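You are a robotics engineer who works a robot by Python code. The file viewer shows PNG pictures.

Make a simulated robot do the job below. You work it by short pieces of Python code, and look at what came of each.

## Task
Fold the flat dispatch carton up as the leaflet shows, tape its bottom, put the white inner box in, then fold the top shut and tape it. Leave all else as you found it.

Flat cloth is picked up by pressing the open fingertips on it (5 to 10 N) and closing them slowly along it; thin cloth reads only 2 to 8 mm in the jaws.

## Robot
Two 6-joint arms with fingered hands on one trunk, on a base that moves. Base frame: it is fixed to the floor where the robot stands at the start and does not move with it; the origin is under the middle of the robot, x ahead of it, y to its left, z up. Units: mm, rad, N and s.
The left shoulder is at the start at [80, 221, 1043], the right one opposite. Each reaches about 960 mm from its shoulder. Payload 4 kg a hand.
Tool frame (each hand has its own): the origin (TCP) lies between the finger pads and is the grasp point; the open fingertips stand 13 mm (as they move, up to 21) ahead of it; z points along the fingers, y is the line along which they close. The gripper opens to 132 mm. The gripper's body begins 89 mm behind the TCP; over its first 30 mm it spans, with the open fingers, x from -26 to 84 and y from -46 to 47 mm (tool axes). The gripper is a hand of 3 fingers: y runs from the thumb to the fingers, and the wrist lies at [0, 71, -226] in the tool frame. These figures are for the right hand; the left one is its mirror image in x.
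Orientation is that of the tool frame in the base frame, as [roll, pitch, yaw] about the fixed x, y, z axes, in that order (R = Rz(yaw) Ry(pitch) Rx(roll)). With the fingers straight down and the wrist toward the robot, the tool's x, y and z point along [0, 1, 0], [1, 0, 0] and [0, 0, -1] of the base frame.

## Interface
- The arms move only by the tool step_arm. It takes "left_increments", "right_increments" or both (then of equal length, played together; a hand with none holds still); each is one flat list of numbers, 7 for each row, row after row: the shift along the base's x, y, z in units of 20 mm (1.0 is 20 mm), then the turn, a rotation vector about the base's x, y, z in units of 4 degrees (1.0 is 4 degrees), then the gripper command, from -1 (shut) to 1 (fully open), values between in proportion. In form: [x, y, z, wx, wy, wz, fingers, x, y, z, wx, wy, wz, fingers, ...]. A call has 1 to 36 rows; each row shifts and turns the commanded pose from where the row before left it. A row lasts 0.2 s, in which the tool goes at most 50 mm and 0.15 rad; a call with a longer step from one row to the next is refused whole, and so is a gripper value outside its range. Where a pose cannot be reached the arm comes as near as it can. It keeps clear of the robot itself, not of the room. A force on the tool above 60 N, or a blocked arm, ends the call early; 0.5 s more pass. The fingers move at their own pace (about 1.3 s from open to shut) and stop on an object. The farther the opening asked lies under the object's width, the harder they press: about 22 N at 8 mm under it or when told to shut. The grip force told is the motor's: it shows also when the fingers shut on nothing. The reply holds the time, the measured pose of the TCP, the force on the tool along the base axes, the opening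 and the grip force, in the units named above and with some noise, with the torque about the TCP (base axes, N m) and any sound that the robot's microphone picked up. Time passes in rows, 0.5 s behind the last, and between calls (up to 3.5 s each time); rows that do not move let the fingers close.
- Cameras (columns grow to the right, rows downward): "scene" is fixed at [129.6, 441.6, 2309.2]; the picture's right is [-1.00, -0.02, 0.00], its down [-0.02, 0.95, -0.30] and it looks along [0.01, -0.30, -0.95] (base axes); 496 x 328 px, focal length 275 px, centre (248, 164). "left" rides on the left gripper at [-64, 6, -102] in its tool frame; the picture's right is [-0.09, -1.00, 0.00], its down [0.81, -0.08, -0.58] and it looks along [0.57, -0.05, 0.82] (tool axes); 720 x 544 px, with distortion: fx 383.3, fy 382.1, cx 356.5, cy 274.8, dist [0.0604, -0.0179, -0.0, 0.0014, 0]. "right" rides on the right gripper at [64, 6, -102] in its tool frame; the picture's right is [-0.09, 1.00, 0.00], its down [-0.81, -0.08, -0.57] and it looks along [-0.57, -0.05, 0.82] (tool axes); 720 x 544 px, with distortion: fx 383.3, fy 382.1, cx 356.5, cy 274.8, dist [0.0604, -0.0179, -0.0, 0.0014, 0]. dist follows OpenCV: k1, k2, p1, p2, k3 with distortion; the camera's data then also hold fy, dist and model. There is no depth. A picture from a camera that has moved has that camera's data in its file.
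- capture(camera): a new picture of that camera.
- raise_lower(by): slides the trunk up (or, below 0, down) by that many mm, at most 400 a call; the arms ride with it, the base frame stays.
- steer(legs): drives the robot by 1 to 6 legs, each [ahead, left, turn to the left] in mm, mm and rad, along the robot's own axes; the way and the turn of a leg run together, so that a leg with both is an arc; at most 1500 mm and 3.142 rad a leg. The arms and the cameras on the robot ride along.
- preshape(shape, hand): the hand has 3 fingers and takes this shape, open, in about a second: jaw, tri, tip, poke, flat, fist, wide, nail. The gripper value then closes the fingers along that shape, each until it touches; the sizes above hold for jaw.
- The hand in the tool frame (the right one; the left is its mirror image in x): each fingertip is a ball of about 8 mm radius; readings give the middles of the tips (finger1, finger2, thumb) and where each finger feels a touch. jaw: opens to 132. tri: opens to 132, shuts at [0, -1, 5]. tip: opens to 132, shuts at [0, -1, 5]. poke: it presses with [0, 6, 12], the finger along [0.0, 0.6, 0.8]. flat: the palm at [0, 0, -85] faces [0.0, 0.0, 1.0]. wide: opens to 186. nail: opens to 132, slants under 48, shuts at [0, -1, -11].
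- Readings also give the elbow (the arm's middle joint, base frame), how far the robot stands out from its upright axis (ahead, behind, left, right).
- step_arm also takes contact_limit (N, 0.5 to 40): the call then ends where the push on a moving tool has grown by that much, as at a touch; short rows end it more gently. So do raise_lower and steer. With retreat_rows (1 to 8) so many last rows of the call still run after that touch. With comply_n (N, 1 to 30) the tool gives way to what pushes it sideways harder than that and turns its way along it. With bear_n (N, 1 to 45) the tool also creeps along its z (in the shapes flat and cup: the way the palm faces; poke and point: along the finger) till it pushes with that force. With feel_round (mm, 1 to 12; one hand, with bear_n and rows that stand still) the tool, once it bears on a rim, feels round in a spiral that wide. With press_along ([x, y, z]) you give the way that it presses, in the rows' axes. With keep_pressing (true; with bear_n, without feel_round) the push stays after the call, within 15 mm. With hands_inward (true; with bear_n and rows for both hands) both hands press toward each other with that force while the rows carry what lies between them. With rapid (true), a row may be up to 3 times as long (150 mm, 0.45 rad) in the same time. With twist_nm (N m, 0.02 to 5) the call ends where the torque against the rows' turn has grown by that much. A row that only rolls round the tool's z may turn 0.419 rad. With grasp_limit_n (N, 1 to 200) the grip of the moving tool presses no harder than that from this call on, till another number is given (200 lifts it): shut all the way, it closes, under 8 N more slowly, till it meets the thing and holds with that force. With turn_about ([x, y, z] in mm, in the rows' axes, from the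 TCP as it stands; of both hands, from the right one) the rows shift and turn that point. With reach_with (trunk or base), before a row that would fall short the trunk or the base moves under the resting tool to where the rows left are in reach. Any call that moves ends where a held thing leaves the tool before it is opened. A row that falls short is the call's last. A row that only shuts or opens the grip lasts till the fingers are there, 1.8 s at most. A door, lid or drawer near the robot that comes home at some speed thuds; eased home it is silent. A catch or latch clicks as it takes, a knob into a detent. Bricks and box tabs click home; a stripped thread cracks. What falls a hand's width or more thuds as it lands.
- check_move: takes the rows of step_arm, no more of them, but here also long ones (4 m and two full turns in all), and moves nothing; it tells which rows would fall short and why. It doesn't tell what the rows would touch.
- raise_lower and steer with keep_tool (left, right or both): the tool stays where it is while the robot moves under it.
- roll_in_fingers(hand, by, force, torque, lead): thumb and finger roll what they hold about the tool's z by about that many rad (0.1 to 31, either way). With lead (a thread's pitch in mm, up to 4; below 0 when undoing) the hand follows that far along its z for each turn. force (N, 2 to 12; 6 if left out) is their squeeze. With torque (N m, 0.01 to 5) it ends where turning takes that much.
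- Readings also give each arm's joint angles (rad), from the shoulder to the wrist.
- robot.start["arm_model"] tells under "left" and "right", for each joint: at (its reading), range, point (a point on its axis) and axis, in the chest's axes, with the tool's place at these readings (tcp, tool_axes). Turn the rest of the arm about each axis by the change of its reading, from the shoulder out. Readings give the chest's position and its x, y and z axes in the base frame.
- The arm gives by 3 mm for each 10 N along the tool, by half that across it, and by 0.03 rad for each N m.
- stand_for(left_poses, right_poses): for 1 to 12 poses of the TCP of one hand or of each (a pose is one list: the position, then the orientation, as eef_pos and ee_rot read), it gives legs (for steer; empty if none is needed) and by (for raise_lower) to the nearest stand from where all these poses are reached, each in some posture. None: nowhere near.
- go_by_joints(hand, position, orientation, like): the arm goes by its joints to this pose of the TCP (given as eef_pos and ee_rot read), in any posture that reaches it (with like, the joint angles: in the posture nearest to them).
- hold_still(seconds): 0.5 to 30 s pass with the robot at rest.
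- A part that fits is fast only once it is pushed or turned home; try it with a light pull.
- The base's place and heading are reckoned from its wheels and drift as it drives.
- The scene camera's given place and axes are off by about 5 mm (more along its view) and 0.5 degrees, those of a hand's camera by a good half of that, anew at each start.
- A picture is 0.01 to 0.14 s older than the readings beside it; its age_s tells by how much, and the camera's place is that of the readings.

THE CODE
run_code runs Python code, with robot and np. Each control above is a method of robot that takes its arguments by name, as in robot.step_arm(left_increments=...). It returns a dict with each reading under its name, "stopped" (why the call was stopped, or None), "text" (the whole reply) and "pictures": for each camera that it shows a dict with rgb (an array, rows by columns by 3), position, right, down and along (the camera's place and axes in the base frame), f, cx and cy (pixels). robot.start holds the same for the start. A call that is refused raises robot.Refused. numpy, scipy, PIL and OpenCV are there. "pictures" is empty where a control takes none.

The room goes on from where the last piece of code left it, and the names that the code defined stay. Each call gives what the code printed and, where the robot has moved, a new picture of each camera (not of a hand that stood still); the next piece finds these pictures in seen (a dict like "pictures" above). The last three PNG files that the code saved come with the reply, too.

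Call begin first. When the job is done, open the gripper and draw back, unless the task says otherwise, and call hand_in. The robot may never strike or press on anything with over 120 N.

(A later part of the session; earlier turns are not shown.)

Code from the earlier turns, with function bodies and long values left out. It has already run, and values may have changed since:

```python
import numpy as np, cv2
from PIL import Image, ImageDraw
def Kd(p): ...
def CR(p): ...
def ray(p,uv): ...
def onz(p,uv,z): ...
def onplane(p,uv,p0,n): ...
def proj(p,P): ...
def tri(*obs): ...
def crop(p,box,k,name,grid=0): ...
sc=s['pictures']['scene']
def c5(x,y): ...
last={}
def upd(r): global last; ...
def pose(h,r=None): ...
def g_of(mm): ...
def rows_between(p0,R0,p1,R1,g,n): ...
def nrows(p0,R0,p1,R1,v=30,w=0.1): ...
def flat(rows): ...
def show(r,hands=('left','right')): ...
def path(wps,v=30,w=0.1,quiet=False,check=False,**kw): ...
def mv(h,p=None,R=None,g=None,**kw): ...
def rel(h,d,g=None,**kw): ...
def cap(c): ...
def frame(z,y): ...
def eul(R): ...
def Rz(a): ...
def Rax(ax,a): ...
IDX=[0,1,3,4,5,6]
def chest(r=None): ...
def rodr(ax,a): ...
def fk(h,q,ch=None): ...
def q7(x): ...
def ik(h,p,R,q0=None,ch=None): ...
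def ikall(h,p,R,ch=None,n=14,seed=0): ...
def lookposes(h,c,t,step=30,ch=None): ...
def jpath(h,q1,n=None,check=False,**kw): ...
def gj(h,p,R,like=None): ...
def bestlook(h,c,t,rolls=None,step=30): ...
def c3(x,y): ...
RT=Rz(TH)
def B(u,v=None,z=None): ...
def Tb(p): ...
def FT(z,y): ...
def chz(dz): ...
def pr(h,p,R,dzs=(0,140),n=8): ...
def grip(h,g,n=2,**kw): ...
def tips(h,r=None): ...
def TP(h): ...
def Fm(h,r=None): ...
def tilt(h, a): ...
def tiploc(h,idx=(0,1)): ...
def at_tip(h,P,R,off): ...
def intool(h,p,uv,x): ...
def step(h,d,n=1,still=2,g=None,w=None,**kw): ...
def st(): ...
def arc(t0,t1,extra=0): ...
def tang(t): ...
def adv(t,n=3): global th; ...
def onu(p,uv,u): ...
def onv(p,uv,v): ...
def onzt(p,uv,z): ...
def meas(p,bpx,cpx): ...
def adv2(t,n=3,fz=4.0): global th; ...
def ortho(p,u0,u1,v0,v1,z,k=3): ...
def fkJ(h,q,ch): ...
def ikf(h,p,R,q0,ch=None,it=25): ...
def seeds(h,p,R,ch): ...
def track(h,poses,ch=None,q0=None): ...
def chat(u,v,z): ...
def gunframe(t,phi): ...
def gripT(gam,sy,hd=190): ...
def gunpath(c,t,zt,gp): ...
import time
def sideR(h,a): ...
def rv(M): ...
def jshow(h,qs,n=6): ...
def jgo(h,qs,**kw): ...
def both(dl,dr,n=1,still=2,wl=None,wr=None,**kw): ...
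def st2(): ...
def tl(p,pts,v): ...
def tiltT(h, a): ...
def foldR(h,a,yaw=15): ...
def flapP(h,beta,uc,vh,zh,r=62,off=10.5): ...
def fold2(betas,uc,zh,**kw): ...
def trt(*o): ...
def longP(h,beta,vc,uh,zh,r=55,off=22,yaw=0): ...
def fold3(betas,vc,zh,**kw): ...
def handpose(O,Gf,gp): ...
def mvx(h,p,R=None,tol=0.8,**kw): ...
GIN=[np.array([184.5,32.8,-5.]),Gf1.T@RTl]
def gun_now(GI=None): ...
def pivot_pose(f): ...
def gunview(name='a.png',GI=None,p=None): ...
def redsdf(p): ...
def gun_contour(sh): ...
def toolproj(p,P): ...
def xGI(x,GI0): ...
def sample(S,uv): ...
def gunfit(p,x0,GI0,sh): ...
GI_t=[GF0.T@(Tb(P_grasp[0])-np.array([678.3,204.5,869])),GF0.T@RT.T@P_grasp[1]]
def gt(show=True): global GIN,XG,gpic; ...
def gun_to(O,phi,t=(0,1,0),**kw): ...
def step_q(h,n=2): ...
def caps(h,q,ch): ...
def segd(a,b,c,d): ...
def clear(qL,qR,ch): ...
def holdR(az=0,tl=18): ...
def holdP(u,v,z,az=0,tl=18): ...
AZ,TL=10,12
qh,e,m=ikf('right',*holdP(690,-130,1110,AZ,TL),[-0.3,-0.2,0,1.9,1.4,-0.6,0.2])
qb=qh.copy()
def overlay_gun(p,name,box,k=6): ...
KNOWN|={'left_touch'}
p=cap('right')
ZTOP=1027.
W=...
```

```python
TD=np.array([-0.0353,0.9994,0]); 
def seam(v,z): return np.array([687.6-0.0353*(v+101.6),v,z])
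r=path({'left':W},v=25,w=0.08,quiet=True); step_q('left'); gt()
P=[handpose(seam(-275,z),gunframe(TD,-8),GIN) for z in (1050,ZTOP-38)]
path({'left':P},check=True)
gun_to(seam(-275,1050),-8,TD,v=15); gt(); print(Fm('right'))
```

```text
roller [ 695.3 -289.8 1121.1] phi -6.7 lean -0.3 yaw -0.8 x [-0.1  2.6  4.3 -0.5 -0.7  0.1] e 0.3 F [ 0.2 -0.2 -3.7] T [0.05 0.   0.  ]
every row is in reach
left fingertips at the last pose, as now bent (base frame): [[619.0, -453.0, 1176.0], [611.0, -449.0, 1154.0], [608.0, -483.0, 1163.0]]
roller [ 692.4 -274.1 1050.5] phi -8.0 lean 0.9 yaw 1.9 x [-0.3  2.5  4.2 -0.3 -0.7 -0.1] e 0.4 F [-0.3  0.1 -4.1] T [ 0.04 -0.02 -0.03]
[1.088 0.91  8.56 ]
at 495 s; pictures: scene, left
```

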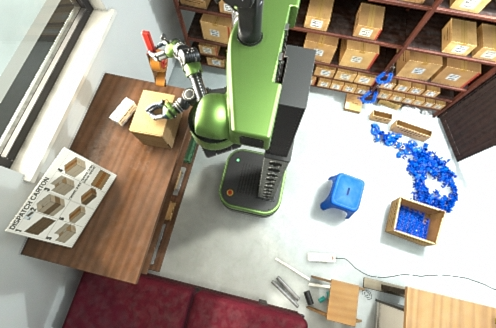

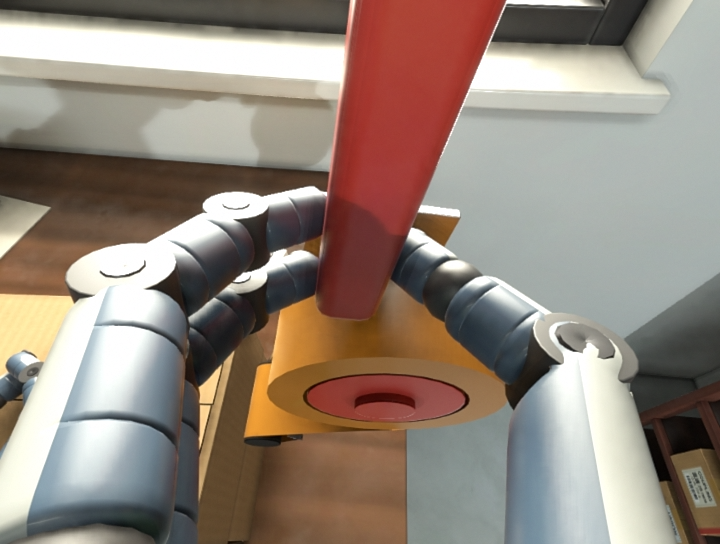

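```python
p=gpic; crop(p,(180,330,320,480),7,'a.png',20)
print(onzt(p,(211,404),ZTOP),onzt(p,(235,348),ZTOP-3),onzt(p,(200,500),ZTOP-3))
gun_to(seam(-268,ZTOP-38),-8,TD,v=10,contact_limit=3); gt(); print(Fm('right'),last['stopped'])
```

```text
[ 691.999 -228.152 1027.   ] [ 738.086 -233.539 1024.   ] [ 632.053 -237.827 1024.   ]
roller [ 693.5 -267.   989. ] phi -8.1 lean 0.2 yaw 1.9 x [-0.2  2.3  4.2 -1.  -0.6  0.1] e 0.3 F [-0.1  0.1 -4. ] T [ 0.06 -0.01  0.  ]
[0.807 0.443 8.57 ] None
at 498 s; pictures: scene, left, a.png
```

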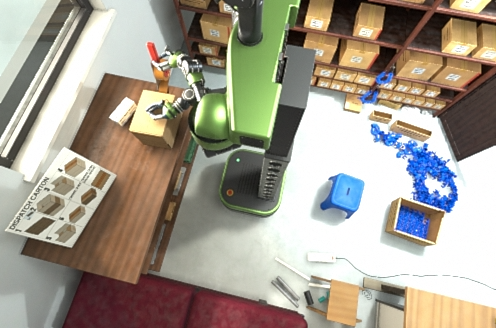

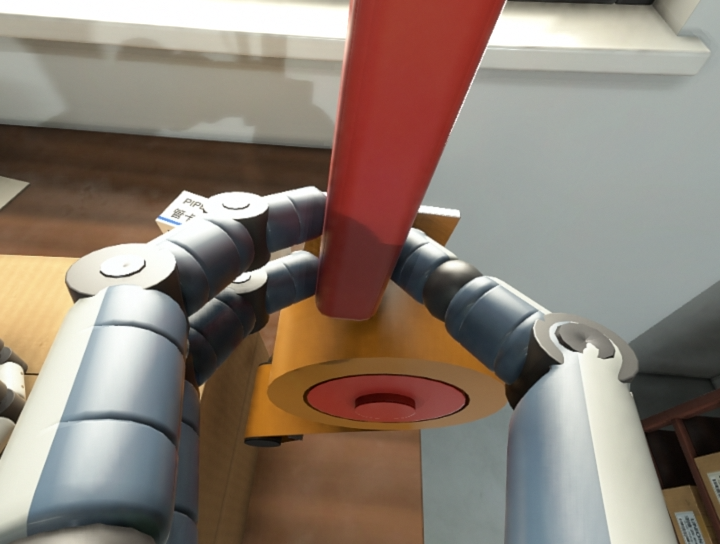

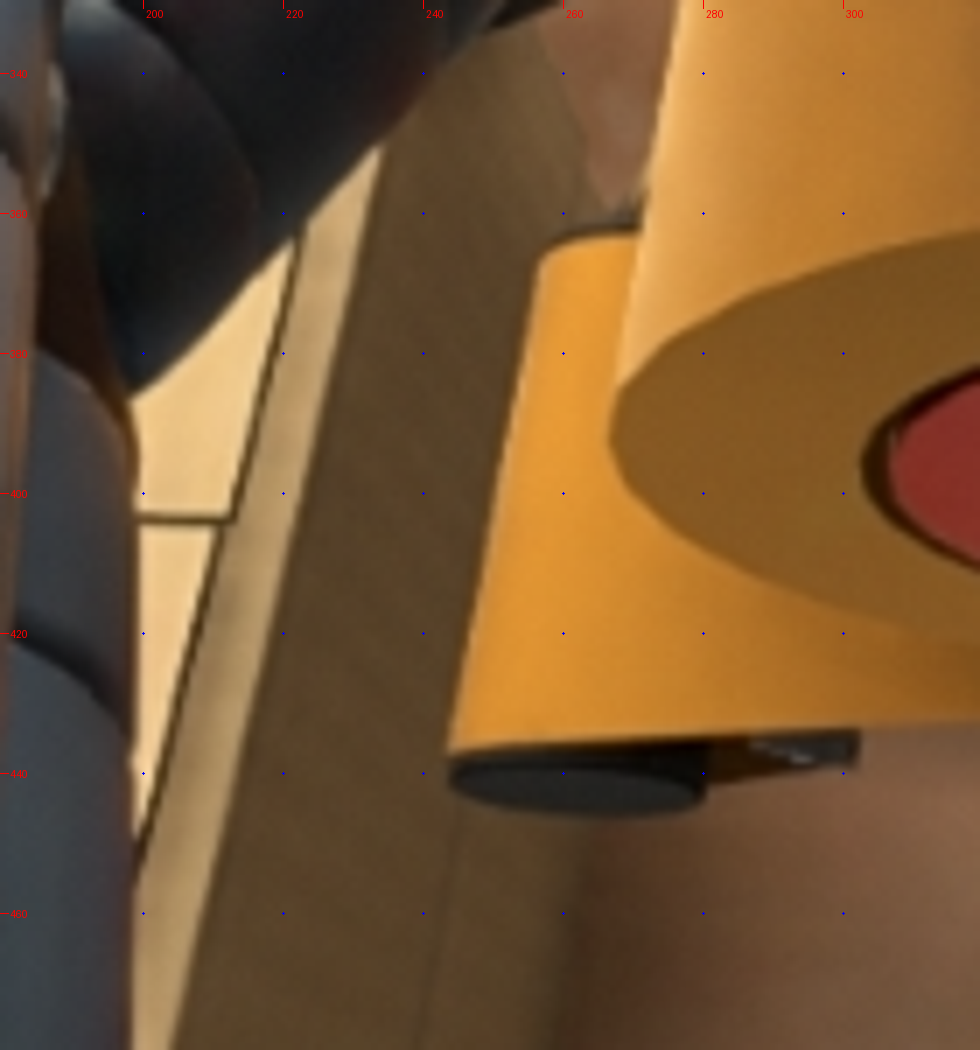

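```python
KNOWN|={'right_touch'}
step('left',TD*12,n=3); gt()
for i in range(12):
    step('left',TD*3,n=1,still=3); O,Gf,ph=gt()
    if Fm('left')[1]<-2.2: break
print(Fm('right')); print(last['text'])
crop(gpic,(180,330,340,500),6,'a.png',20)
```

```text
roller [ 692.7 -255.   988.9] phi -8.1 lean 0.2 yaw 1.9 x [-0.2  2.4  4.2 -0.7 -0.6  0.1] e 0.4 F [-0.2  0.3 -4.2] T [ 0.05  0.04 -0.02]
roller [ 692.4 -253.4  989.5] phi -8.0 lean 0.1 yaw 2.0 x [-0.1  2.5  4.1 -0.3 -0.6  0.1] e 0.3 F [-0.  -0.3 -4.4] T [0.03 0.05 0.02]
roller [ 693.7 -249.1  989. ] phi -8.0 lean 0.1 yaw 2.0 x [-0.2  2.3  4.2 -0.6 -0.6  0. ] e 0.4 F [-0.2  0.3 -4.2] T [ 0.03  0.02 -0.01]
roller [ 692.  -247.   988.2] phi -8.0 lean 0.2 yaw 1.9 x [-0.2  2.3  4.1 -0.6 -0.6  0.1] e 0.4 F [-0.2  0.3 -4.3] T [0.02 0.05 0.  ]
roller [ 692.9 -246.9  986.9] phi -7.2 lean 0.3 yaw 2.0 x [-0.2  2.2  3.4  0.4 -0.8 -0.3] e 0.3 F [-0.1 -0.3 -4.1] T [-0.04  0.03 -0.03]
roller [ 691.4 -246.3  985.9] phi -6.1 lean 0.6 yaw 1.8 x [-0.3  1.8  2.5  0.1 -0.7 -0.4] e 0.4 F [-0.3 -0.3 -4. ] T [-0.09  0.03  0.02]
roller [ 691.1 -247.2  986.7] phi -5.3 lean 0.8 yaw 1.9 x [-0.3  1.6  1.8 -0.  -0.6 -0.5] e 0.5 F [ 0.1 -1.  -4.1] T [-0.07  0.02  0.  ]
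roller [ 691.3 -246.   985.3] phi -4.3 lean 0.9 yaw 2.1 x [-0.4  1.4  0.7  0.3 -0.6 -0.7] e 0.5 F [ 0.2 -0.9 -4.2] T [-0.15  0.03  0.02]
roller [ 690.9 -245.9  983.5] phi -3.3 lean 0.5 yaw 1.8 x [-0.5  1.7 -0.1  0.4 -0.6 -0.6] e 0.4 F [ 0.  -1.3 -3.8] T [-0.18  0.02  0.02]
roller [ 691.3 -247.1  983.1] phi -2.1 lean 0.6 yaw 1.5 x [-0.8  1.7 -1.2  0.8 -0.6 -0.9] e 0.5 F [ 0.3 -1.7 -3.7] T [-0.26  0.05  0.01]
roller [ 692.6 -246.4  982.4] phi -1.2 lean 0.6 yaw 1.5 x [-0.8  1.6 -2.   0.5 -0.5 -0.9] e 0.4 F [-0.1 -1.8 -4.4] T [-0.29  0.01  0.02]
roller [ 691.6 -247.3  980.6] phi -0.0 lean 0.4 yaw 1.3 x [-1.1  1.8 -3.2  1.2 -0.6 -1. ] e 0.5 F [ 0.3 -1.9 -3.8] T [-0.3   0.03  0.  ]
roller [ 692.3 -247.1  979.6] phi 0.9 lean 0.5 yaw 1.2 x [-1.1  1.7 -4.   1.1 -0.5 -1. ] e 0.5 F [-0.  -1.6 -3.8] T [-0.38  0.04  0.03]
[0.999 0.993 8.39 ]
time: 510.3
left_eef_pos: [617.6, -412.6, 1164.8]
left_ee_rot: [2.983, 1.213, 2.827]
left_wrist_force: [-0.4, -2.6, -3.5]
left_mean force: [-0.37, -1.57, -3.76]
left_ft_torque: [-0.36, 0.12, 0.03]
left_opening: 19.0
left_finger_force: 22.0
left_shape: jaw
left_fingertips: [[-12.0, 17.0, 5.2], [11.8, 16.5, 4.3], [0.1, -16.8, 3.2]]
left_touch: [[-12.4, 11.9, 4.8], [10.7, 9.7, 2.9], [-0.5, -11.3, 2.6]]
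left_joint angles: [-0.953, 0.204, 0.0, 1.682, -0.412, -0.674, 2.171]
left_elbow: [280.9, -1.8, 1177.6]
right_eef_pos: [664.3, -241.4, 1046.9]
right_ee_rot: [3.13, -1.369, -0.016]
right_wrist_force: [0.7, 1.2, 9.2]
right_mean force: [1.18, 0.77, 8.39]
right_ft_torque: [-0.06, 0.02, 0.07]
right_opening: 0.0
right_finger_force: 22.3
right_shape: jaw
right_fingertips: [[12.8, 3.2, 4.1], [-11.8, 2.7, 3.2], [0.6, -0.3, 0.7]]
right_touch: [-, [-18.6, 20.2, -10.7], -]
right_joint angles: [-0.297, -0.218, 0.0, 1.695, 1.431, -0.576, 0.194]
right_elbow: [104.8, -337.0, 1160.8]
left joints allow a turn about the tool's z of: [4.189, -0.349]
trunk travel left (down, up): [-789.0, 51.0]
robot x, y, heading: [112.7, -98.6, -0.196]
stands out: [587.0, 290.0, 319.0, 312.0]
chest position: [114.9, -103.1, 1536.6]
chest axes: [[0.981, -0.1938, -0.0012], [0.1938, 0.981, 0.0011], [0.0009, -0.0013, 1.0]]
stops so far: 1
at 510 s; pictures: scene, left, a.png
```

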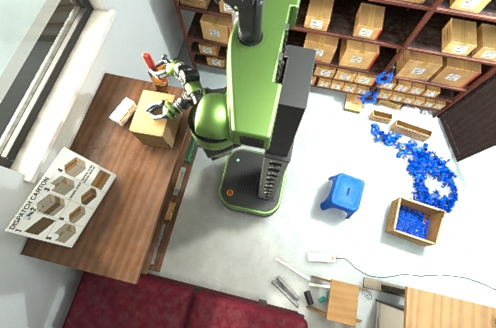

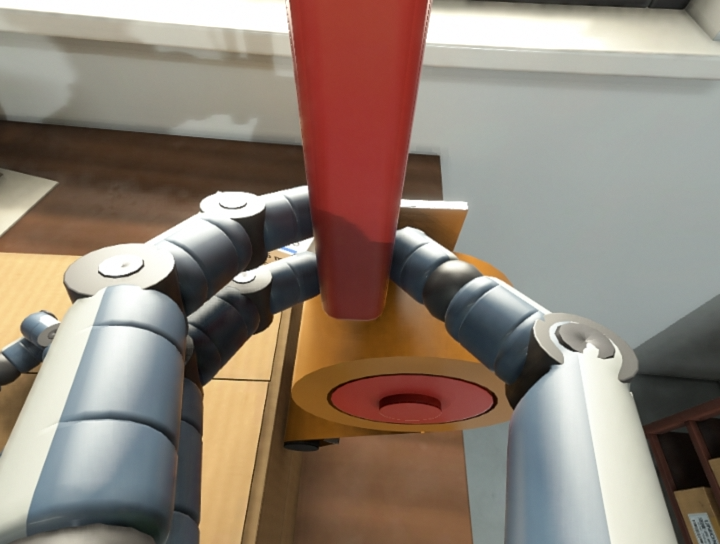

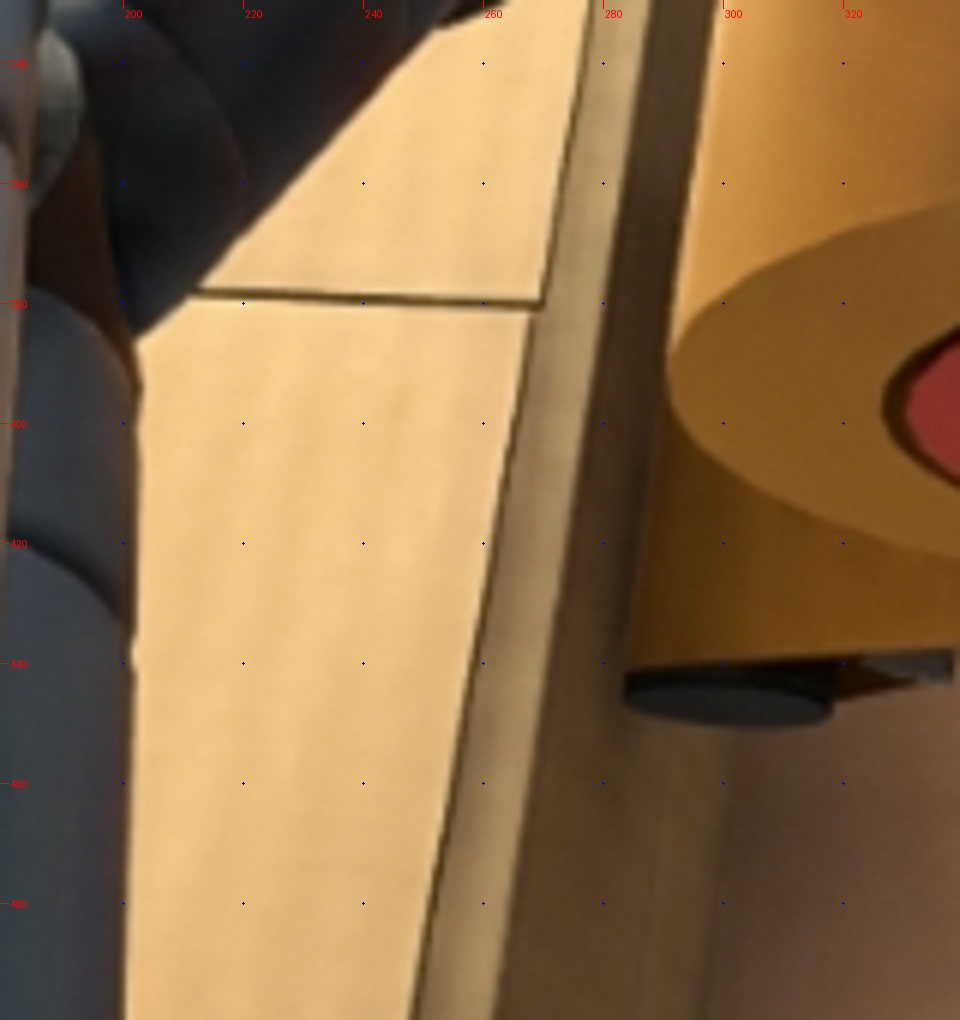

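```python
gun_to(seam(-243,981),-6,TD,v=6,w=0.03); O,Gf,ph=gt()
for i in range(3):
    step('left',(0,0,5),n=2,still=3); O,Gf,ph=gt()
print(Fm('right'))
crop(gpic,(220,340,380,500),6,'a.png',20)
```

```text
roller [ 693.  -247.3  980.8] phi -4.8 lean 0.1 yaw 1.9 x [-1.6  1.9 -5.5  0.9 -0.3 -0.9] e 0.5 F [-0.  -2.2 -4.1] T [-0.35 -0.03  0.  ]
roller [ 693.2 -245.1  985.9] phi -5.0 lean 0.1 yaw 1.9 x [-1.6  1.8 -5.3  0.9 -0.3 -0.9] e 0.5 F [-0.  -2.1 -4.4] T [-0.3   0.03  0.02]
roller [ 692.5 -246.9  989.6] phi -4.8 lean 0.1 yaw 1.9 x [-1.7  1.9 -5.5  1.4 -0.3 -1.1] e 0.5 F [ 0.1 -2.  -4.4] T [-0.34  0.    0.04]
roller [ 691.7 -246.6  995.5] phi -4.9 lean 0.3 yaw 1.9 x [-1.7  1.6 -5.4  1.2 -0.3 -1. ] e 0.5 F [ 0.1 -2.2 -4.2] T [-0.32  0.03  0.02]
[0.668 0.669 8.31 ]
at 516 s; pictures: scene, left, a.png
```

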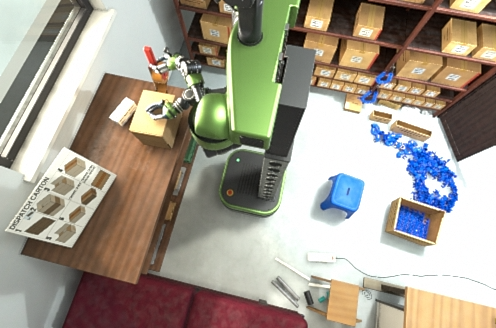

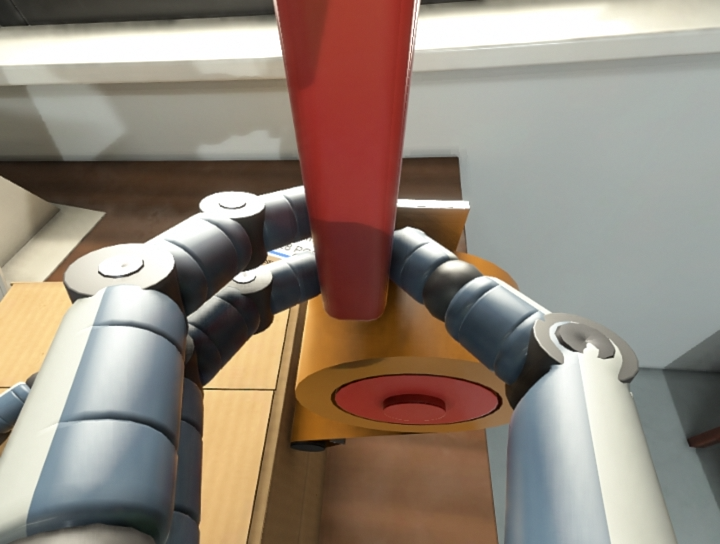

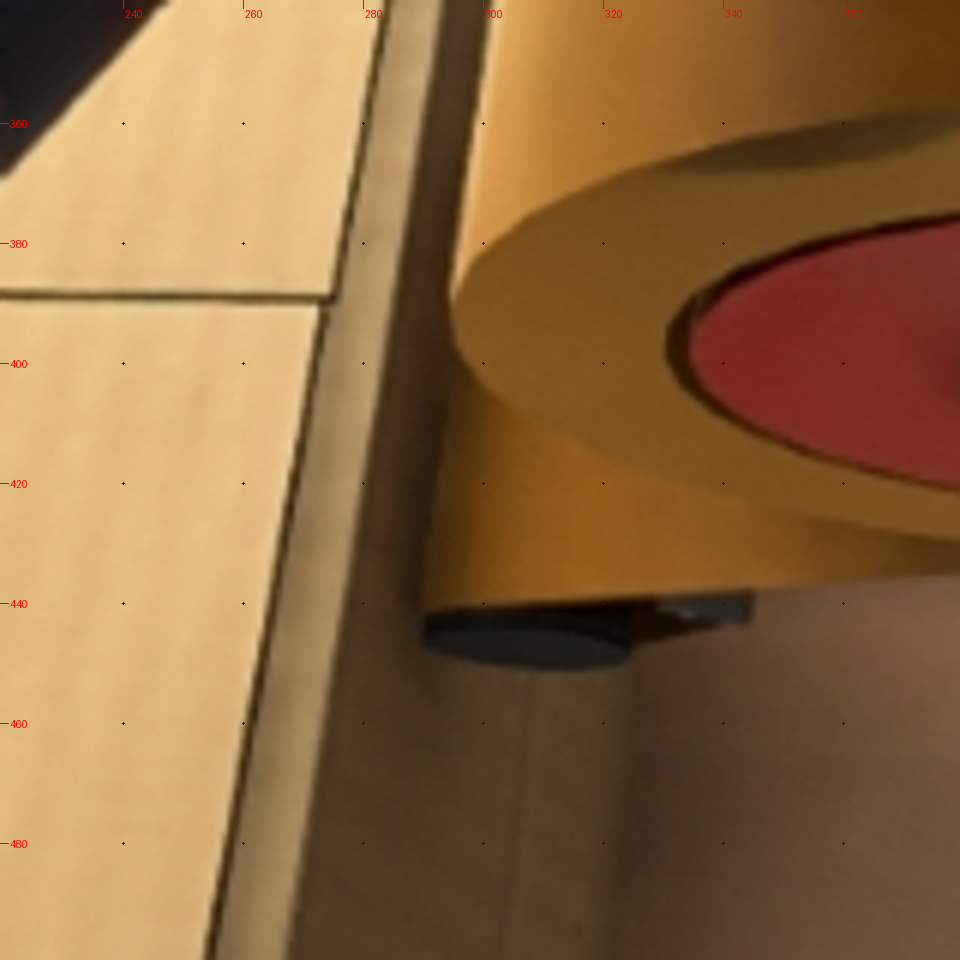

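```python
def nose(name=None,k=5,p=None):
    p=p or gpic; O,Gf=gun_now(); c=proj(p,B(O+Gf@[0,0,-27.5])).astype(int)
    box=(c[0]-50,c[1]-60,c[0]+70,c[1]+50); im=np.array(Image.fromarray(p['rgb']).crop(box).resize((120*k,110*k),Image.BICUBIC))
    im=(255*(im/255.)**0.6).astype('uint8')
    if name: Image.fromarray(im).save(name)
    return im
ims=[]
gun_to(seam(-247,990),-14,TD,v=6,w=0.03); O,Gf,ph=gt(); print(last['left_joint angles'])
gun_to(seam(-245,990),-22,TD,v=6,w=0.03); O,Gf,ph=gt(); print(last['left_joint angles'],Fm('right')); ims.append(nose())
for i in range(3):
    step('left',TD*3+[0,0,1.5],n=1,still=4); O,Gf,ph=gt(); ims.append(nose())
Image.fromarray(np.vstack([np.hstack(ims[:2]),np.hstack(ims[2:4])])).save('a.png')
```

```text
roller [ 691.3 -247.3  988.2] phi -13.7 lean 0.4 yaw 2.0 x [-1.6  1.8 -5.7  0.9 -0.4 -1.1] e 0.6 F [ 0.1 -2.3 -3.7] T [-0.33  0.   -0.01]
[-1.04, 0.375, 0.0, 1.463, -0.555, -0.862, 2.119]
roller [ 693.8 -248.3  988.7] phi -21.2 lean 0.9 yaw 2.1 x [-1.8  1.3 -6.5  2.5 -0.4 -1.8] e 0.7 F [-0.2 -2.1 -4.2] T [-0.35 -0.01  0.02]
[-1.07, 0.466, 0.0, 1.302, -0.618, -0.918, 2.096] [0.685 1.081 8.13 ]
roller [ 693.8 -247.4  988.4] phi -20.2 lean 1.0 yaw 2.2 x [-1.7  1.3 -7.4  2.1 -0.3 -1.5] e 0.7 F [-0.2 -2.5 -3.8] T [-0.4   0.03  0.01]
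roller [ 695.1 -247.4  988.7] phi -19.1 lean 0.7 yaw 1.9 x [-2.   1.6 -8.4  2.1 -0.3 -1.4] e 0.7 F [ 0.1 -2.4 -3.7] T [-0.4   0.02  0.  ]
roller [ 694.6 -247.2  988.3] phi -18.0 lean 0.8 yaw 2.0 x [-1.9  1.4 -9.4  2.6  0.  -1.6] e 0.7 F [ 0.  -2.5 -3.9] T [-0.47  0.04 -0.01]
at 523 s; pictures: scene, left, a.png
```

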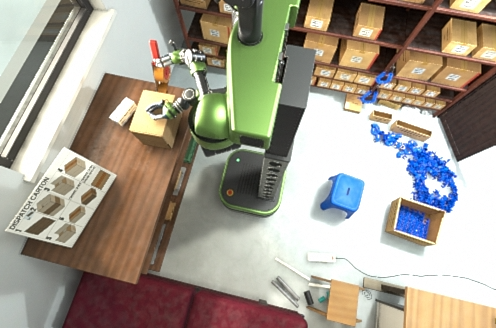

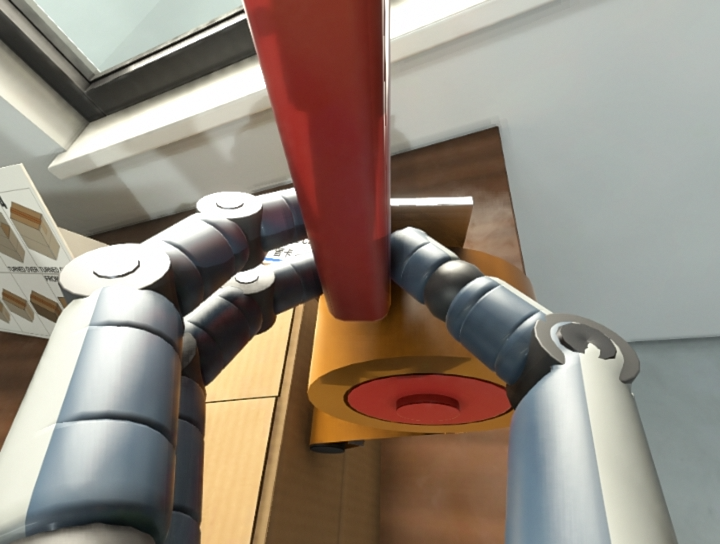

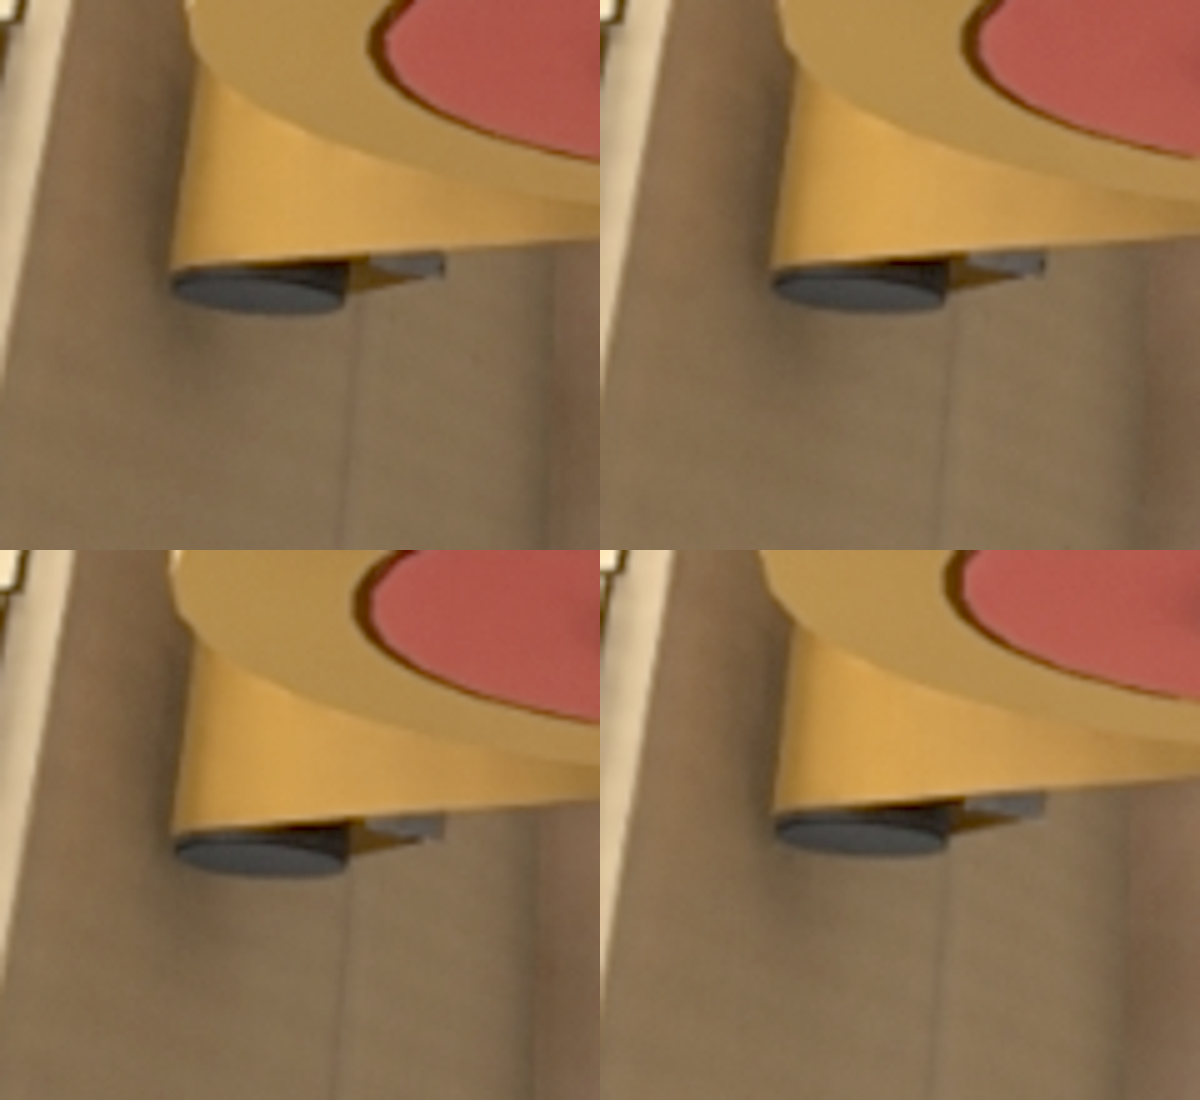

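```python
for i in range(5):
    step('left',(0,0,6),n=2,still=3); O,Gf,ph=gt()
print(Fm('right')); nose('a.png',8)
```

```text
roller [ 695.4 -246.9  993.6] phi -18.2 lean 0.1 yaw 2.0 x [-1.6  2.1 -9.3  2.9 -0.  -1.5] e 0.5 F [ 0.1 -2.5 -3.8] T [-0.41  0.02 -0.02]
roller [ 695.7 -247.   999.4] phi -18.1 lean 0.3 yaw 1.9 x [-1.9  1.9 -9.4  3.   0.  -1.7] e 0.7 F [-0.  -2.  -4.2] T [-0.42 -0.03  0.05]
roller [ 696.  -248.2 1005.4] phi -18.1 lean -0.0 yaw 1.8 x [-1.8  2.2 -9.5  2.9 -0.  -1.5] e 0.6 F [-0.2 -2.4 -4. ] T [-0.46  0.04  0.03]
roller [ 698.2 -247.1 1010.4] phi -18.3 lean -0.4 yaw 1.9 x [-1.6  2.6 -9.2  3.7 -0.1 -1.6] e 0.6 F [-0.2 -1.9 -4.3] T [-0.43 -0.02  0.02]
roller [ 698.1 -247.8 1018.1] phi -18.1 lean -0.1 yaw 2.0 x [-1.6  2.4 -9.4  3.  -0.1 -1.5] e 0.6 F [ 0.3 -2.8 -4.7] T [-0.44  0.05  0.05]
[0.817 1.037 8.52 ]
at 529 s; pictures: scene, left, a.png
```

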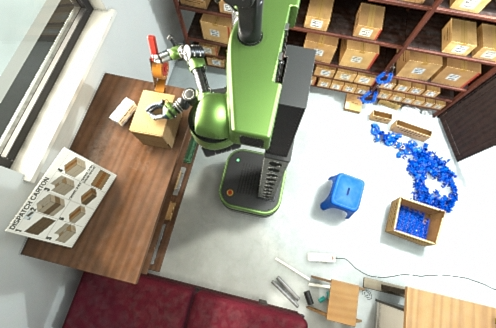

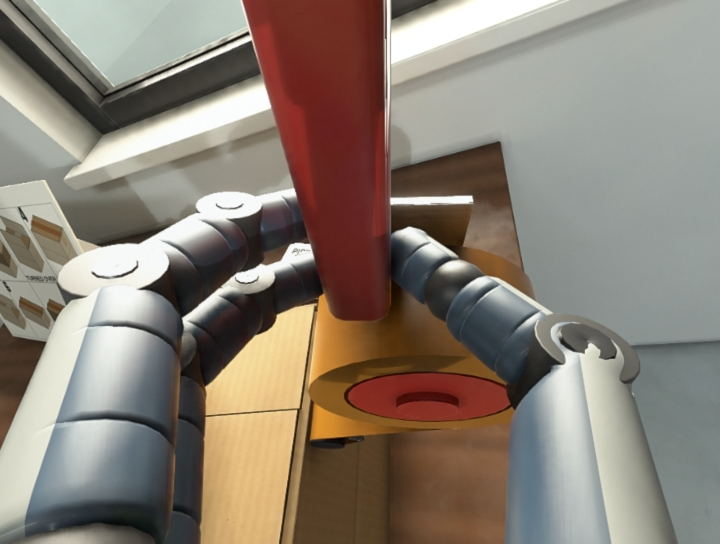

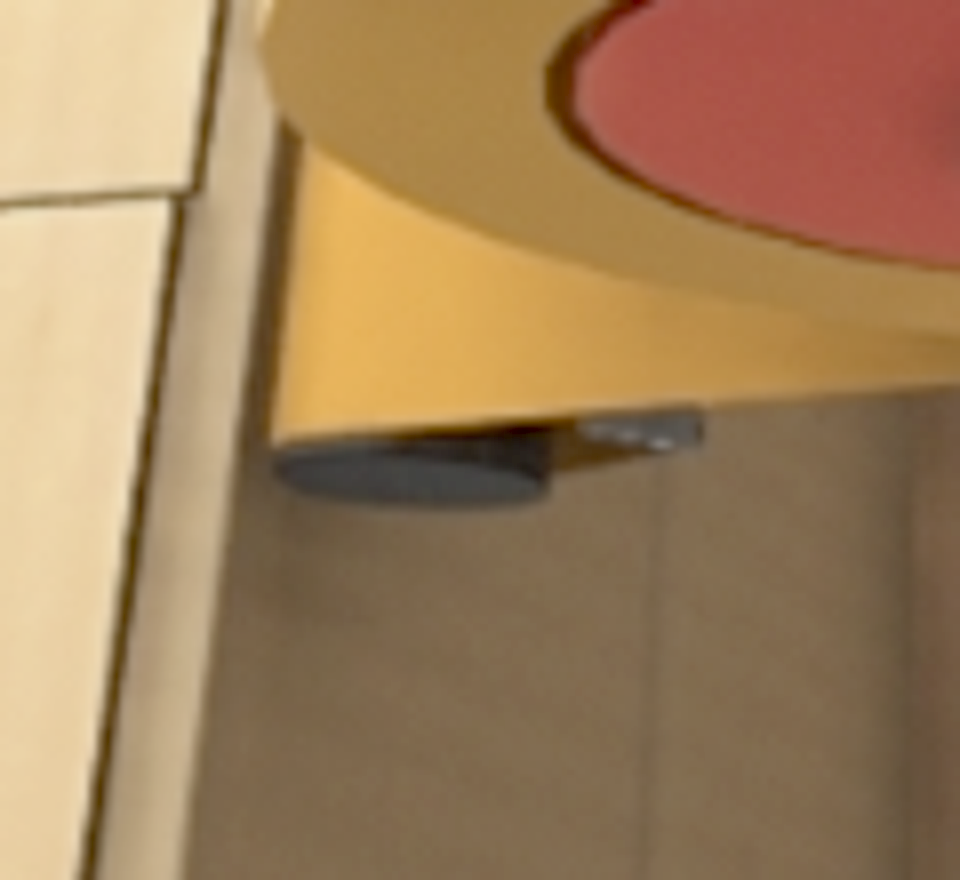

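```python
step('left',-TD*25+[0,0,-12],n=5,still=3); gt()
step('left',-TD*25+[0,0,-5],n=5,still=3); gt()
step('left',-TD*20,n=5,still=3); gt()
print(Fm('right')); nose('a.png',8)
```

```text
roller [ 698.8 -251.8 1017.9] phi -24.9 lean -0.6 yaw 2.4 x [-0.5  3.1 -3.4  2.4 -0.8 -1. ] e 0.6 F [ 0.   0.1 -4.2] T [-0.04  0.01  0.  ]
roller [ 700.2 -278.1 1013.6] phi -24.9 lean -0.8 yaw 2.3 x [-0.6  3.3 -3.4  1.2 -0.8 -0.6] e 0.7 F [ 0.3  0.2 -4.5] T [-0.06  0.07  0.03]
roller [ 701.3 -298.7 1015.1] phi -25.0 lean -0.8 yaw 2.2 x [-0.6  3.3 -3.3  0.8 -0.8 -0.5] e 0.7 F [ 0.2 -0.3 -3.9] T [-0.05  0.01  0.05]
[0.86  0.484 8.48 ]
at 534 s; pictures: scene, left, a.png
```

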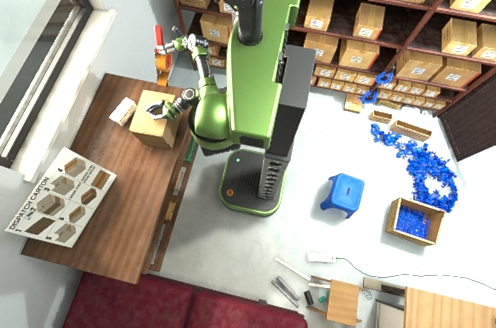

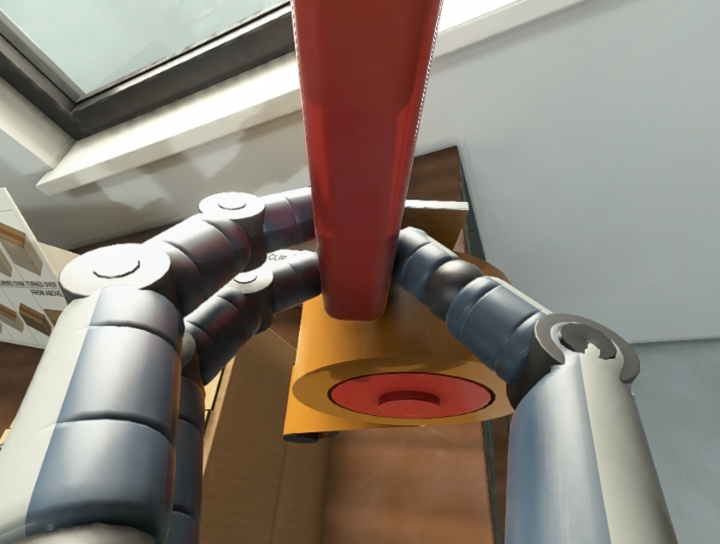

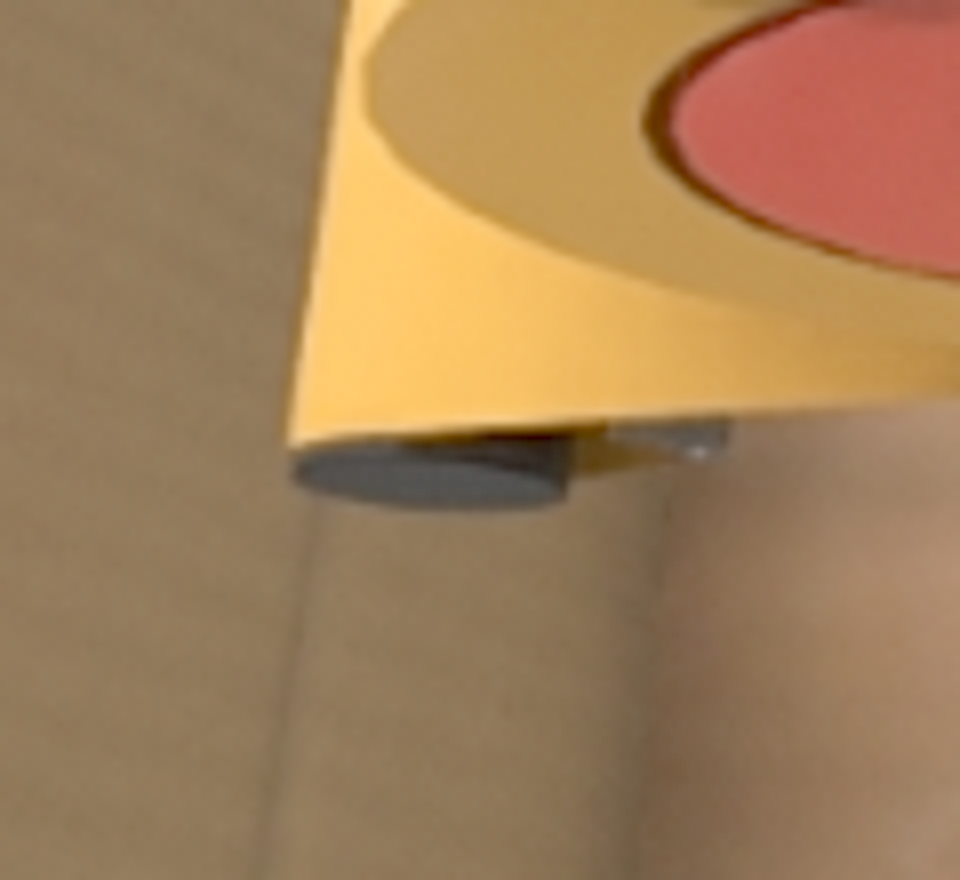

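```python
rng=np.random.default_rng(1); t0=time.time(); out=[]
GI_nom=xGI(np.array([0,2.5,0,0,0,0.]),GI_t)
for bu in (40,135,220):
 for bv in (-200,-300,-400,-500):
  for cz in (1400,1500,1580):
    ch=chat(bu,bv,cz)
    PL=[handpose(np.array([692,-247,985.]),gunframe(TD,ph),GI_nom) for ph in (-10,-30,-50,-70,-85)]
    mL,QL=track('left',PL,ch,q0=[-0.7,0.3,0,1.6,-0.4,-0.8,2.0])
    if mL<0.1: continue
    best=(-999,)
    for k_ in range(60):
        az=rng.uniform(-10,100); tl_=rng.uniform(10,80); ro=rng.uniform(-180,180)
        R=holdR(az,tl_); R=R@Rz(ro); P=B(rng.uniform(620,750),rng.uniform(-200,-60),1040)
        if R[2,1]*-40+(-R[2,2])*45<8 and False: continue
        for q in seeds('right',P,R,ch):
            q,e,m=ikf('right',P,R,q,ch)
            if m<0.15: continue
            c=clear(QL[-1],q,ch)
            if c>best[0]: best=(round(c),round(az),round(tl_),round(ro),Tb(P).round(),np.round(q[IDX],1).tolist())
    print(bu,bv,cz,round(mL,2),np.round(QL[-1][IDX],1).tolist(),best)
    if time.time()-t0>100: break
```

```text
40 -300 1400 0.49 [-0.9, 0.6, 1.0, -0.8, -1.3, 1.5] (57, 96, 38, -74, array([ 730., -183., 1040.]), [-0.3, 1.0, 0.7, 0.3, -1.8, -1.1])
40 -400 1400 0.38 [-0.7, 0.3, 1.3, -0.8, -1.3, 1.3] (85, 69, 77, 95, array([ 712.,  -99., 1040.]), [-0.6, 1.0, 0.6, 0.5, -0.9, 2.5])
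40 -400 1500 0.55 [-0.7, 0.4, 0.9, -0.9, -1.0, 1.5] (59, 98, 36, -89, array([ 634., -139., 1040.]), [-0.6, 0.8, 0.8, 0.2, -1.5, -1.1])
40 -500 1400 0.35 [-0.6, 0.1, 1.6, -0.7, -1.2, 1.1] (94, 41, 44, -63, array([ 722., -192., 1040.]), [-0.7, 1.0, 0.7, 0.3, -1.5, 0.3])
40 -500 1500 0.52 [-0.6, 0.2, 1.2, -0.8, -1.0, 1.3] (30, 38, 23, -167, array([ 720., -188., 1040.]), [-0.9, 0.8, 0.6, -1.2, -0.9, -0.1])
40 -500 1580 0.43 [-0.6, 0.3, 0.8, -1.0, -0.8, 1.6] (3, 55, 21, -131, array([ 648., -154., 1040.]), [-0.9, 0.7, 0.5, -0.6, -0.7, -0.2])
135 -200 1400 0.37 [-1.1, 0.7, 0.7, -0.9, -1.4, 1.7] (-36, 55, 10, 124, array([ 674., -170., 1040.]), [-0.3, -0.2, 1.9, 2.4, -0.4, 1.4])
135 -300 1400 0.24 [-1.0, 0.4, 1.3, -0.8, -1.4, 1.5] (-29, 67, 66, -150, array([ 744., -123., 1040.]), [-0.7, 0.7, 1.4, 2.6, 1.7, 1.6])
135 -300 1500 0.42 [-1.0, 0.4, 0.8, -0.9, -1.2, 1.7] (23, -5, 49, -125, array([ 737.,  -73., 1040.]), [-0.9, 0.9, 0.7, -0.3, -1.8, 0.4])
135 -400 1400 0.12 [-0.9, 0.1, 1.6, -0.8, -1.4, 1.3] (49, -4, 60, 141, array([ 677.,  -87., 1040.]), [-1.1, 1.0, 0.6, 2.0, 1.8, 2.1])
135 -400 1500 0.3 [-0.9, 0.2, 1.2, -0.8, -1.2, 1.6] (83, 55, 71, -148, array([ 686., -108., 1040.]), [-0.9, 0.9, 0.8, -0.6, -1.7, -1.0])
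135 -400 1580 0.46 [-0.9, 0.3, 0.8, -1.0, -1.0, 1.8] (102, 81, 39, -34, array([ 711., -192., 1040.]), [-0.5, 0.7, 0.7, 0.7, -1.6, -0.3])
135 -500 1500 0.27 [-0.7, -0.0, 1.5, -0.8, -1.1, 1.4] (130, 77, 75, 173, array([ 741., -183., 1040.]), [-0.8, 0.9, 0.6, 2.6, 1.0, 1.2])
135 -500 1580 0.47 [-0.7, 0.0, 1.1, -0.9, -0.9, 1.6] (120, 81, 57, -140, array([ 690., -169., 1040.]), [-0.9, 0.8, 0.6, 2.7, 1.1, 2.0])
220 -200 1400 0.28 [-1.2, 0.5, 1.0, -0.8, -1.5, 1.7] (-47, 0, 16, 62, array([ 636.,  -66., 1040.]), [-1.3, -0.1, 1.8, -1.9, -0.9, -2.0])
220 -300 1500 0.25 [-1.2, 0.3, 1.1, -0.9, -1.4, 1.8] (-23, 39, 28, -89, array([ 631., -173., 1040.]), [-0.9, -0.1, 2.1, -0.1, -1.6, 0.2])
220 -300 1580 0.12 [-1.2, 0.5, 0.5, -1.0, -1.1, 2.1] (7, 83, 28, 2, array([ 720., -174., 1040.]), [-0.3, 0.3, 1.1, 1.2, -1.8, 0.1])
220 -400 1500 0.13 [-1.1, 0.0, 1.4, -0.9, -1.3, 1.7] (63, 56, 69, -10, array([ 708.,  -89., 1040.]), [-0.8, 0.7, 1.1, 0.7, -1.6, 1.2])
220 -400 1580 0.34 [-1.1, 0.1, 1.0, -0.9, -1.2, 1.9] (155, 67, 78, -3, array([ 741., -149., 1040.]), [-0.7, 0.8, 0.5, -2.5, 1.6, -2.2])
220 -500 1580 0.31 [-0.9, -0.1, 1.3, -0.9, -1.1, 1.7] (141, 90, 66, -151, array([ 732., -155., 1040.]), [-0.9, 0.8, 0.6, 2.6, 1.1, 1.7])
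at 534 s; pictures: none, as the robot has not moved
```

```python
print('shelf foot',Tb(onz(sc,(196,70),0)),Tb(onz(sc,(283,83),0)),Tb(onz(sc,(440,112),0)),'loose things',Tb(onz(sc,(345,108),0)),Tb(onz(sc,(372,125),0)),'stool',Tb(onz(sc,(322,207),0)))
def chh(u,v,z,hd): return (B(u,v,z),RT@Rz(hd))
def leftpath(zt,GI,cu=689,vR=-236,vL=13,lance=-78):
    K=[(vR-12,-42,lance),(vR-12,-42,-45),(vR-12,-42,-10),(vR-12,12,-10),(vR+50,12,-10),(vR+130,12,-5),(vL-30,12,20),(vL+12,10,55),(vL+12,-50,65),(vL+12,-50,85)]
    return [handpose(np.array([cu,v,zt+z]),gunframe((0,1,0),ph),GI) for v,z,ph in K]
t0=time.time(); cand=[]
for hd in (0,20,35,50,65):
  for bu in (-50,50,150,250):
    for bv in (-150,-300,-450,-600):
      for cz in (1300,1420,1540):
        if bv>-400 and bu>215: continue
        ch=chh(bu,bv,cz,hd)
        mL,QL=track('left',leftpath(1027,GI_nom),ch,q0=[-0.8,0.3,0,1.4,-0.8,-1.1,1.5])
        if mL>0.15: cand.append((hd,bu,bv,cz,mL,QL))
print(time.time()-t0)
for c in cand: print(c[:4],round(c[4],2),np.round(c[5][0][IDX],1).tolist(),np.round(c[5][-1][IDX],1).tolist())
```

```text
shelf foot [  923.247 -1098.909     0.   ] [   55.466 -1144.825     0.   ] [-1440.235 -1164.068     0.   ] loose things [ -565.67  -1006.719     0.   ] [-829.848 -886.289    0.   ] stool [-488.279  -30.547    0.   ]
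2.1294302940368652
(0, -50, -300, 1300) 0.5 [-0.8, 0.7, 1.1, -0.7, -1.3, 1.2] [0.7, 0.6, 1.0, 2.3, -1.2, 1.2]
(0, 50, -150, 1300) 0.22 [-1.0, 0.9, 0.7, -0.8, -1.3, 1.6] [0.6, 0.1, 1.7, 2.2, -1.0, 1.3]
(0, 50, -300, 1300) 0.21 [-0.9, 0.5, 1.4, -0.7, -1.5, 1.2] [0.8, 0.3, 1.3, 2.2, -1.2, 1.4]
(0, 50, -300, 1420) 0.27 [-0.9, 0.5, 1.1, -0.7, -1.2, 1.4] [0.8, 0.4, 0.9, 2.3, -1.5, 1.0]
(0, 50, -450, 1300) 0.21 [-0.7, 0.2, 1.9, -0.6, -1.5, 1.0] [1.0, 0.8, 0.6, 2.3, -1.6, 1.2]
(20, 50, -300, 1300) 0.47 [-1.1, 0.7, 1.1, -0.7, -1.3, 1.2] [0.3, 0.5, 1.1, 2.3, -1.2, 1.2]
(20, 150, -150, 1300) 0.15 [-1.4, 0.9, 0.7, -0.8, -1.3, 1.6] [0.2, 0.0, 1.8, 2.2, -1.0, 1.3]
(20, 150, -300, 1300) 0.15 [-1.3, 0.5, 1.5, -0.7, -1.5, 1.3] [0.5, 0.3, 1.4, 2.2, -1.2, 1.4]
(20, 150, -300, 1420) 0.21 [-1.3, 0.4, 1.2, -0.7, -1.3, 1.5] [0.5, 0.3, 1.0, 2.3, -1.5, 1.1]
(20, 150, -450, 1300) 0.15 [-1.1, 0.2, 1.9, -0.6, -1.5, 1.0] [0.6, 0.7, 0.8, 2.2, -1.5, 1.3]
(35, 50, -300, 1300) 0.4 [-1.3, 0.8, 0.9, -0.7, -1.2, 1.3] [0.0, 0.7, 0.7, 2.3, -1.3, 1.1]
(35, 150, -300, 1300) 0.34 [-1.4, 0.6, 1.3, -0.7, -1.4, 1.2] [0.1, 0.4, 1.2, 2.3, -1.2, 1.3]
(35, 150, -300, 1420) 0.34 [-1.4, 0.6, 1.0, -0.7, -1.2, 1.5] [0.1, 0.5, 0.7, 2.3, -1.5, 1.0]
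(50, 150, -300, 1300) 0.26 [-1.6, 0.6, 1.2, -0.6, -1.3, 1.2] [-0.2, 0.6, 0.9, 2.3, -1.3, 1.2]
at 534 s; pictures: none, as the robot has not moved
```

```python
gun_to(seam(-285,1060),-10,TD,v=15,w=0.06); gt()
gun_to(seam(-224,1056),2,TD,v=15,w=0.06); gt()
gun_to(seam(-224,1046),2,TD,v=5,w=0.06); gt()
r=upd(robot.hold_still(seconds=1.5)); FG=Fm('left'); print('free',FG)
ims=[]
for i in range(14):
    step('left',(0,0,-1.0),n=1,still=4); O,Gf,ph=gt(); ims.append(nose(k=3))
    if Fm('left')[2]-FG[2]>3.0: break
print(Fm('right'))
ims=ims[-4:]; Image.fromarray(np.hstack(ims)).save('a.png')
```

```text
roller [ 694.9 -281.6 1057.2] phi -11.0 lean 0.5 yaw 1.7 x [-0.6  3.3 -2.4  2.9 -0.9 -1. ] e 0.7 F [ 0.2 -0.  -4.1] T [ 0.02 -0.02  0.  ]
roller [ 688.5 -220.3 1058.8] phi 0.7 lean 0.5 yaw 2.0 x [-0.7  2.6 -1.   2.6 -1.1 -1.1] e 0.5 F [ 0.1 -0.3 -4.1] T [0.08 0.03 0.  ]
roller [ 693.8 -223.6 1045.1] phi 2.0 lean 0.1 yaw 2.0 x [-0.7  2.7 -0.9  2.6 -1.1 -1. ] e 0.5 F [ 0.2 -0.3 -4.1] T [ 0.07  0.04 -0.01]
free [ 0.027 -0.229 -4.11 ]
roller [ 690.3 -222.5 1044.6] phi 2.2 lean 1.0 yaw 1.4 x [-1.2  1.8 -1.1  2.7 -1.1 -1.2] e 0.5 F [-0.2 -0.3 -4. ] T [0.07 0.06 0.  ]
roller [ 690.4 -223.8 1042.7] phi 2.1 lean 0.9 yaw 1.5 x [-1.2  1.8 -1.   2.7 -1.1 -1.3] e 0.5 F [-0.2 -0.5 -2.4] T [ 0.08 -0.   -0.02]
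roller [ 689.4 -222.4 1042.5] phi 2.0 lean 0.8 yaw 1.5 x [-1.1  1.9 -0.9  2.5 -1.1 -1.2] e 0.5 F [ 0.5 -0.4 -1.8] T [ 0.13 -0.02 -0.05]
  > heard: rip
roller [ 689.1 -221.6 1042.4] phi 1.8 lean 0.9 yaw 1.6 x [-1.1  1.8 -0.7  2.4 -1.2 -1.2] e 0.4 F [-0.  -0.8  1.1] T [ 0.12 -0.01 -0.01]
[ 1.018 -0.034  7.9  ]
at 546 s; pictures: scene, left, a.png
```

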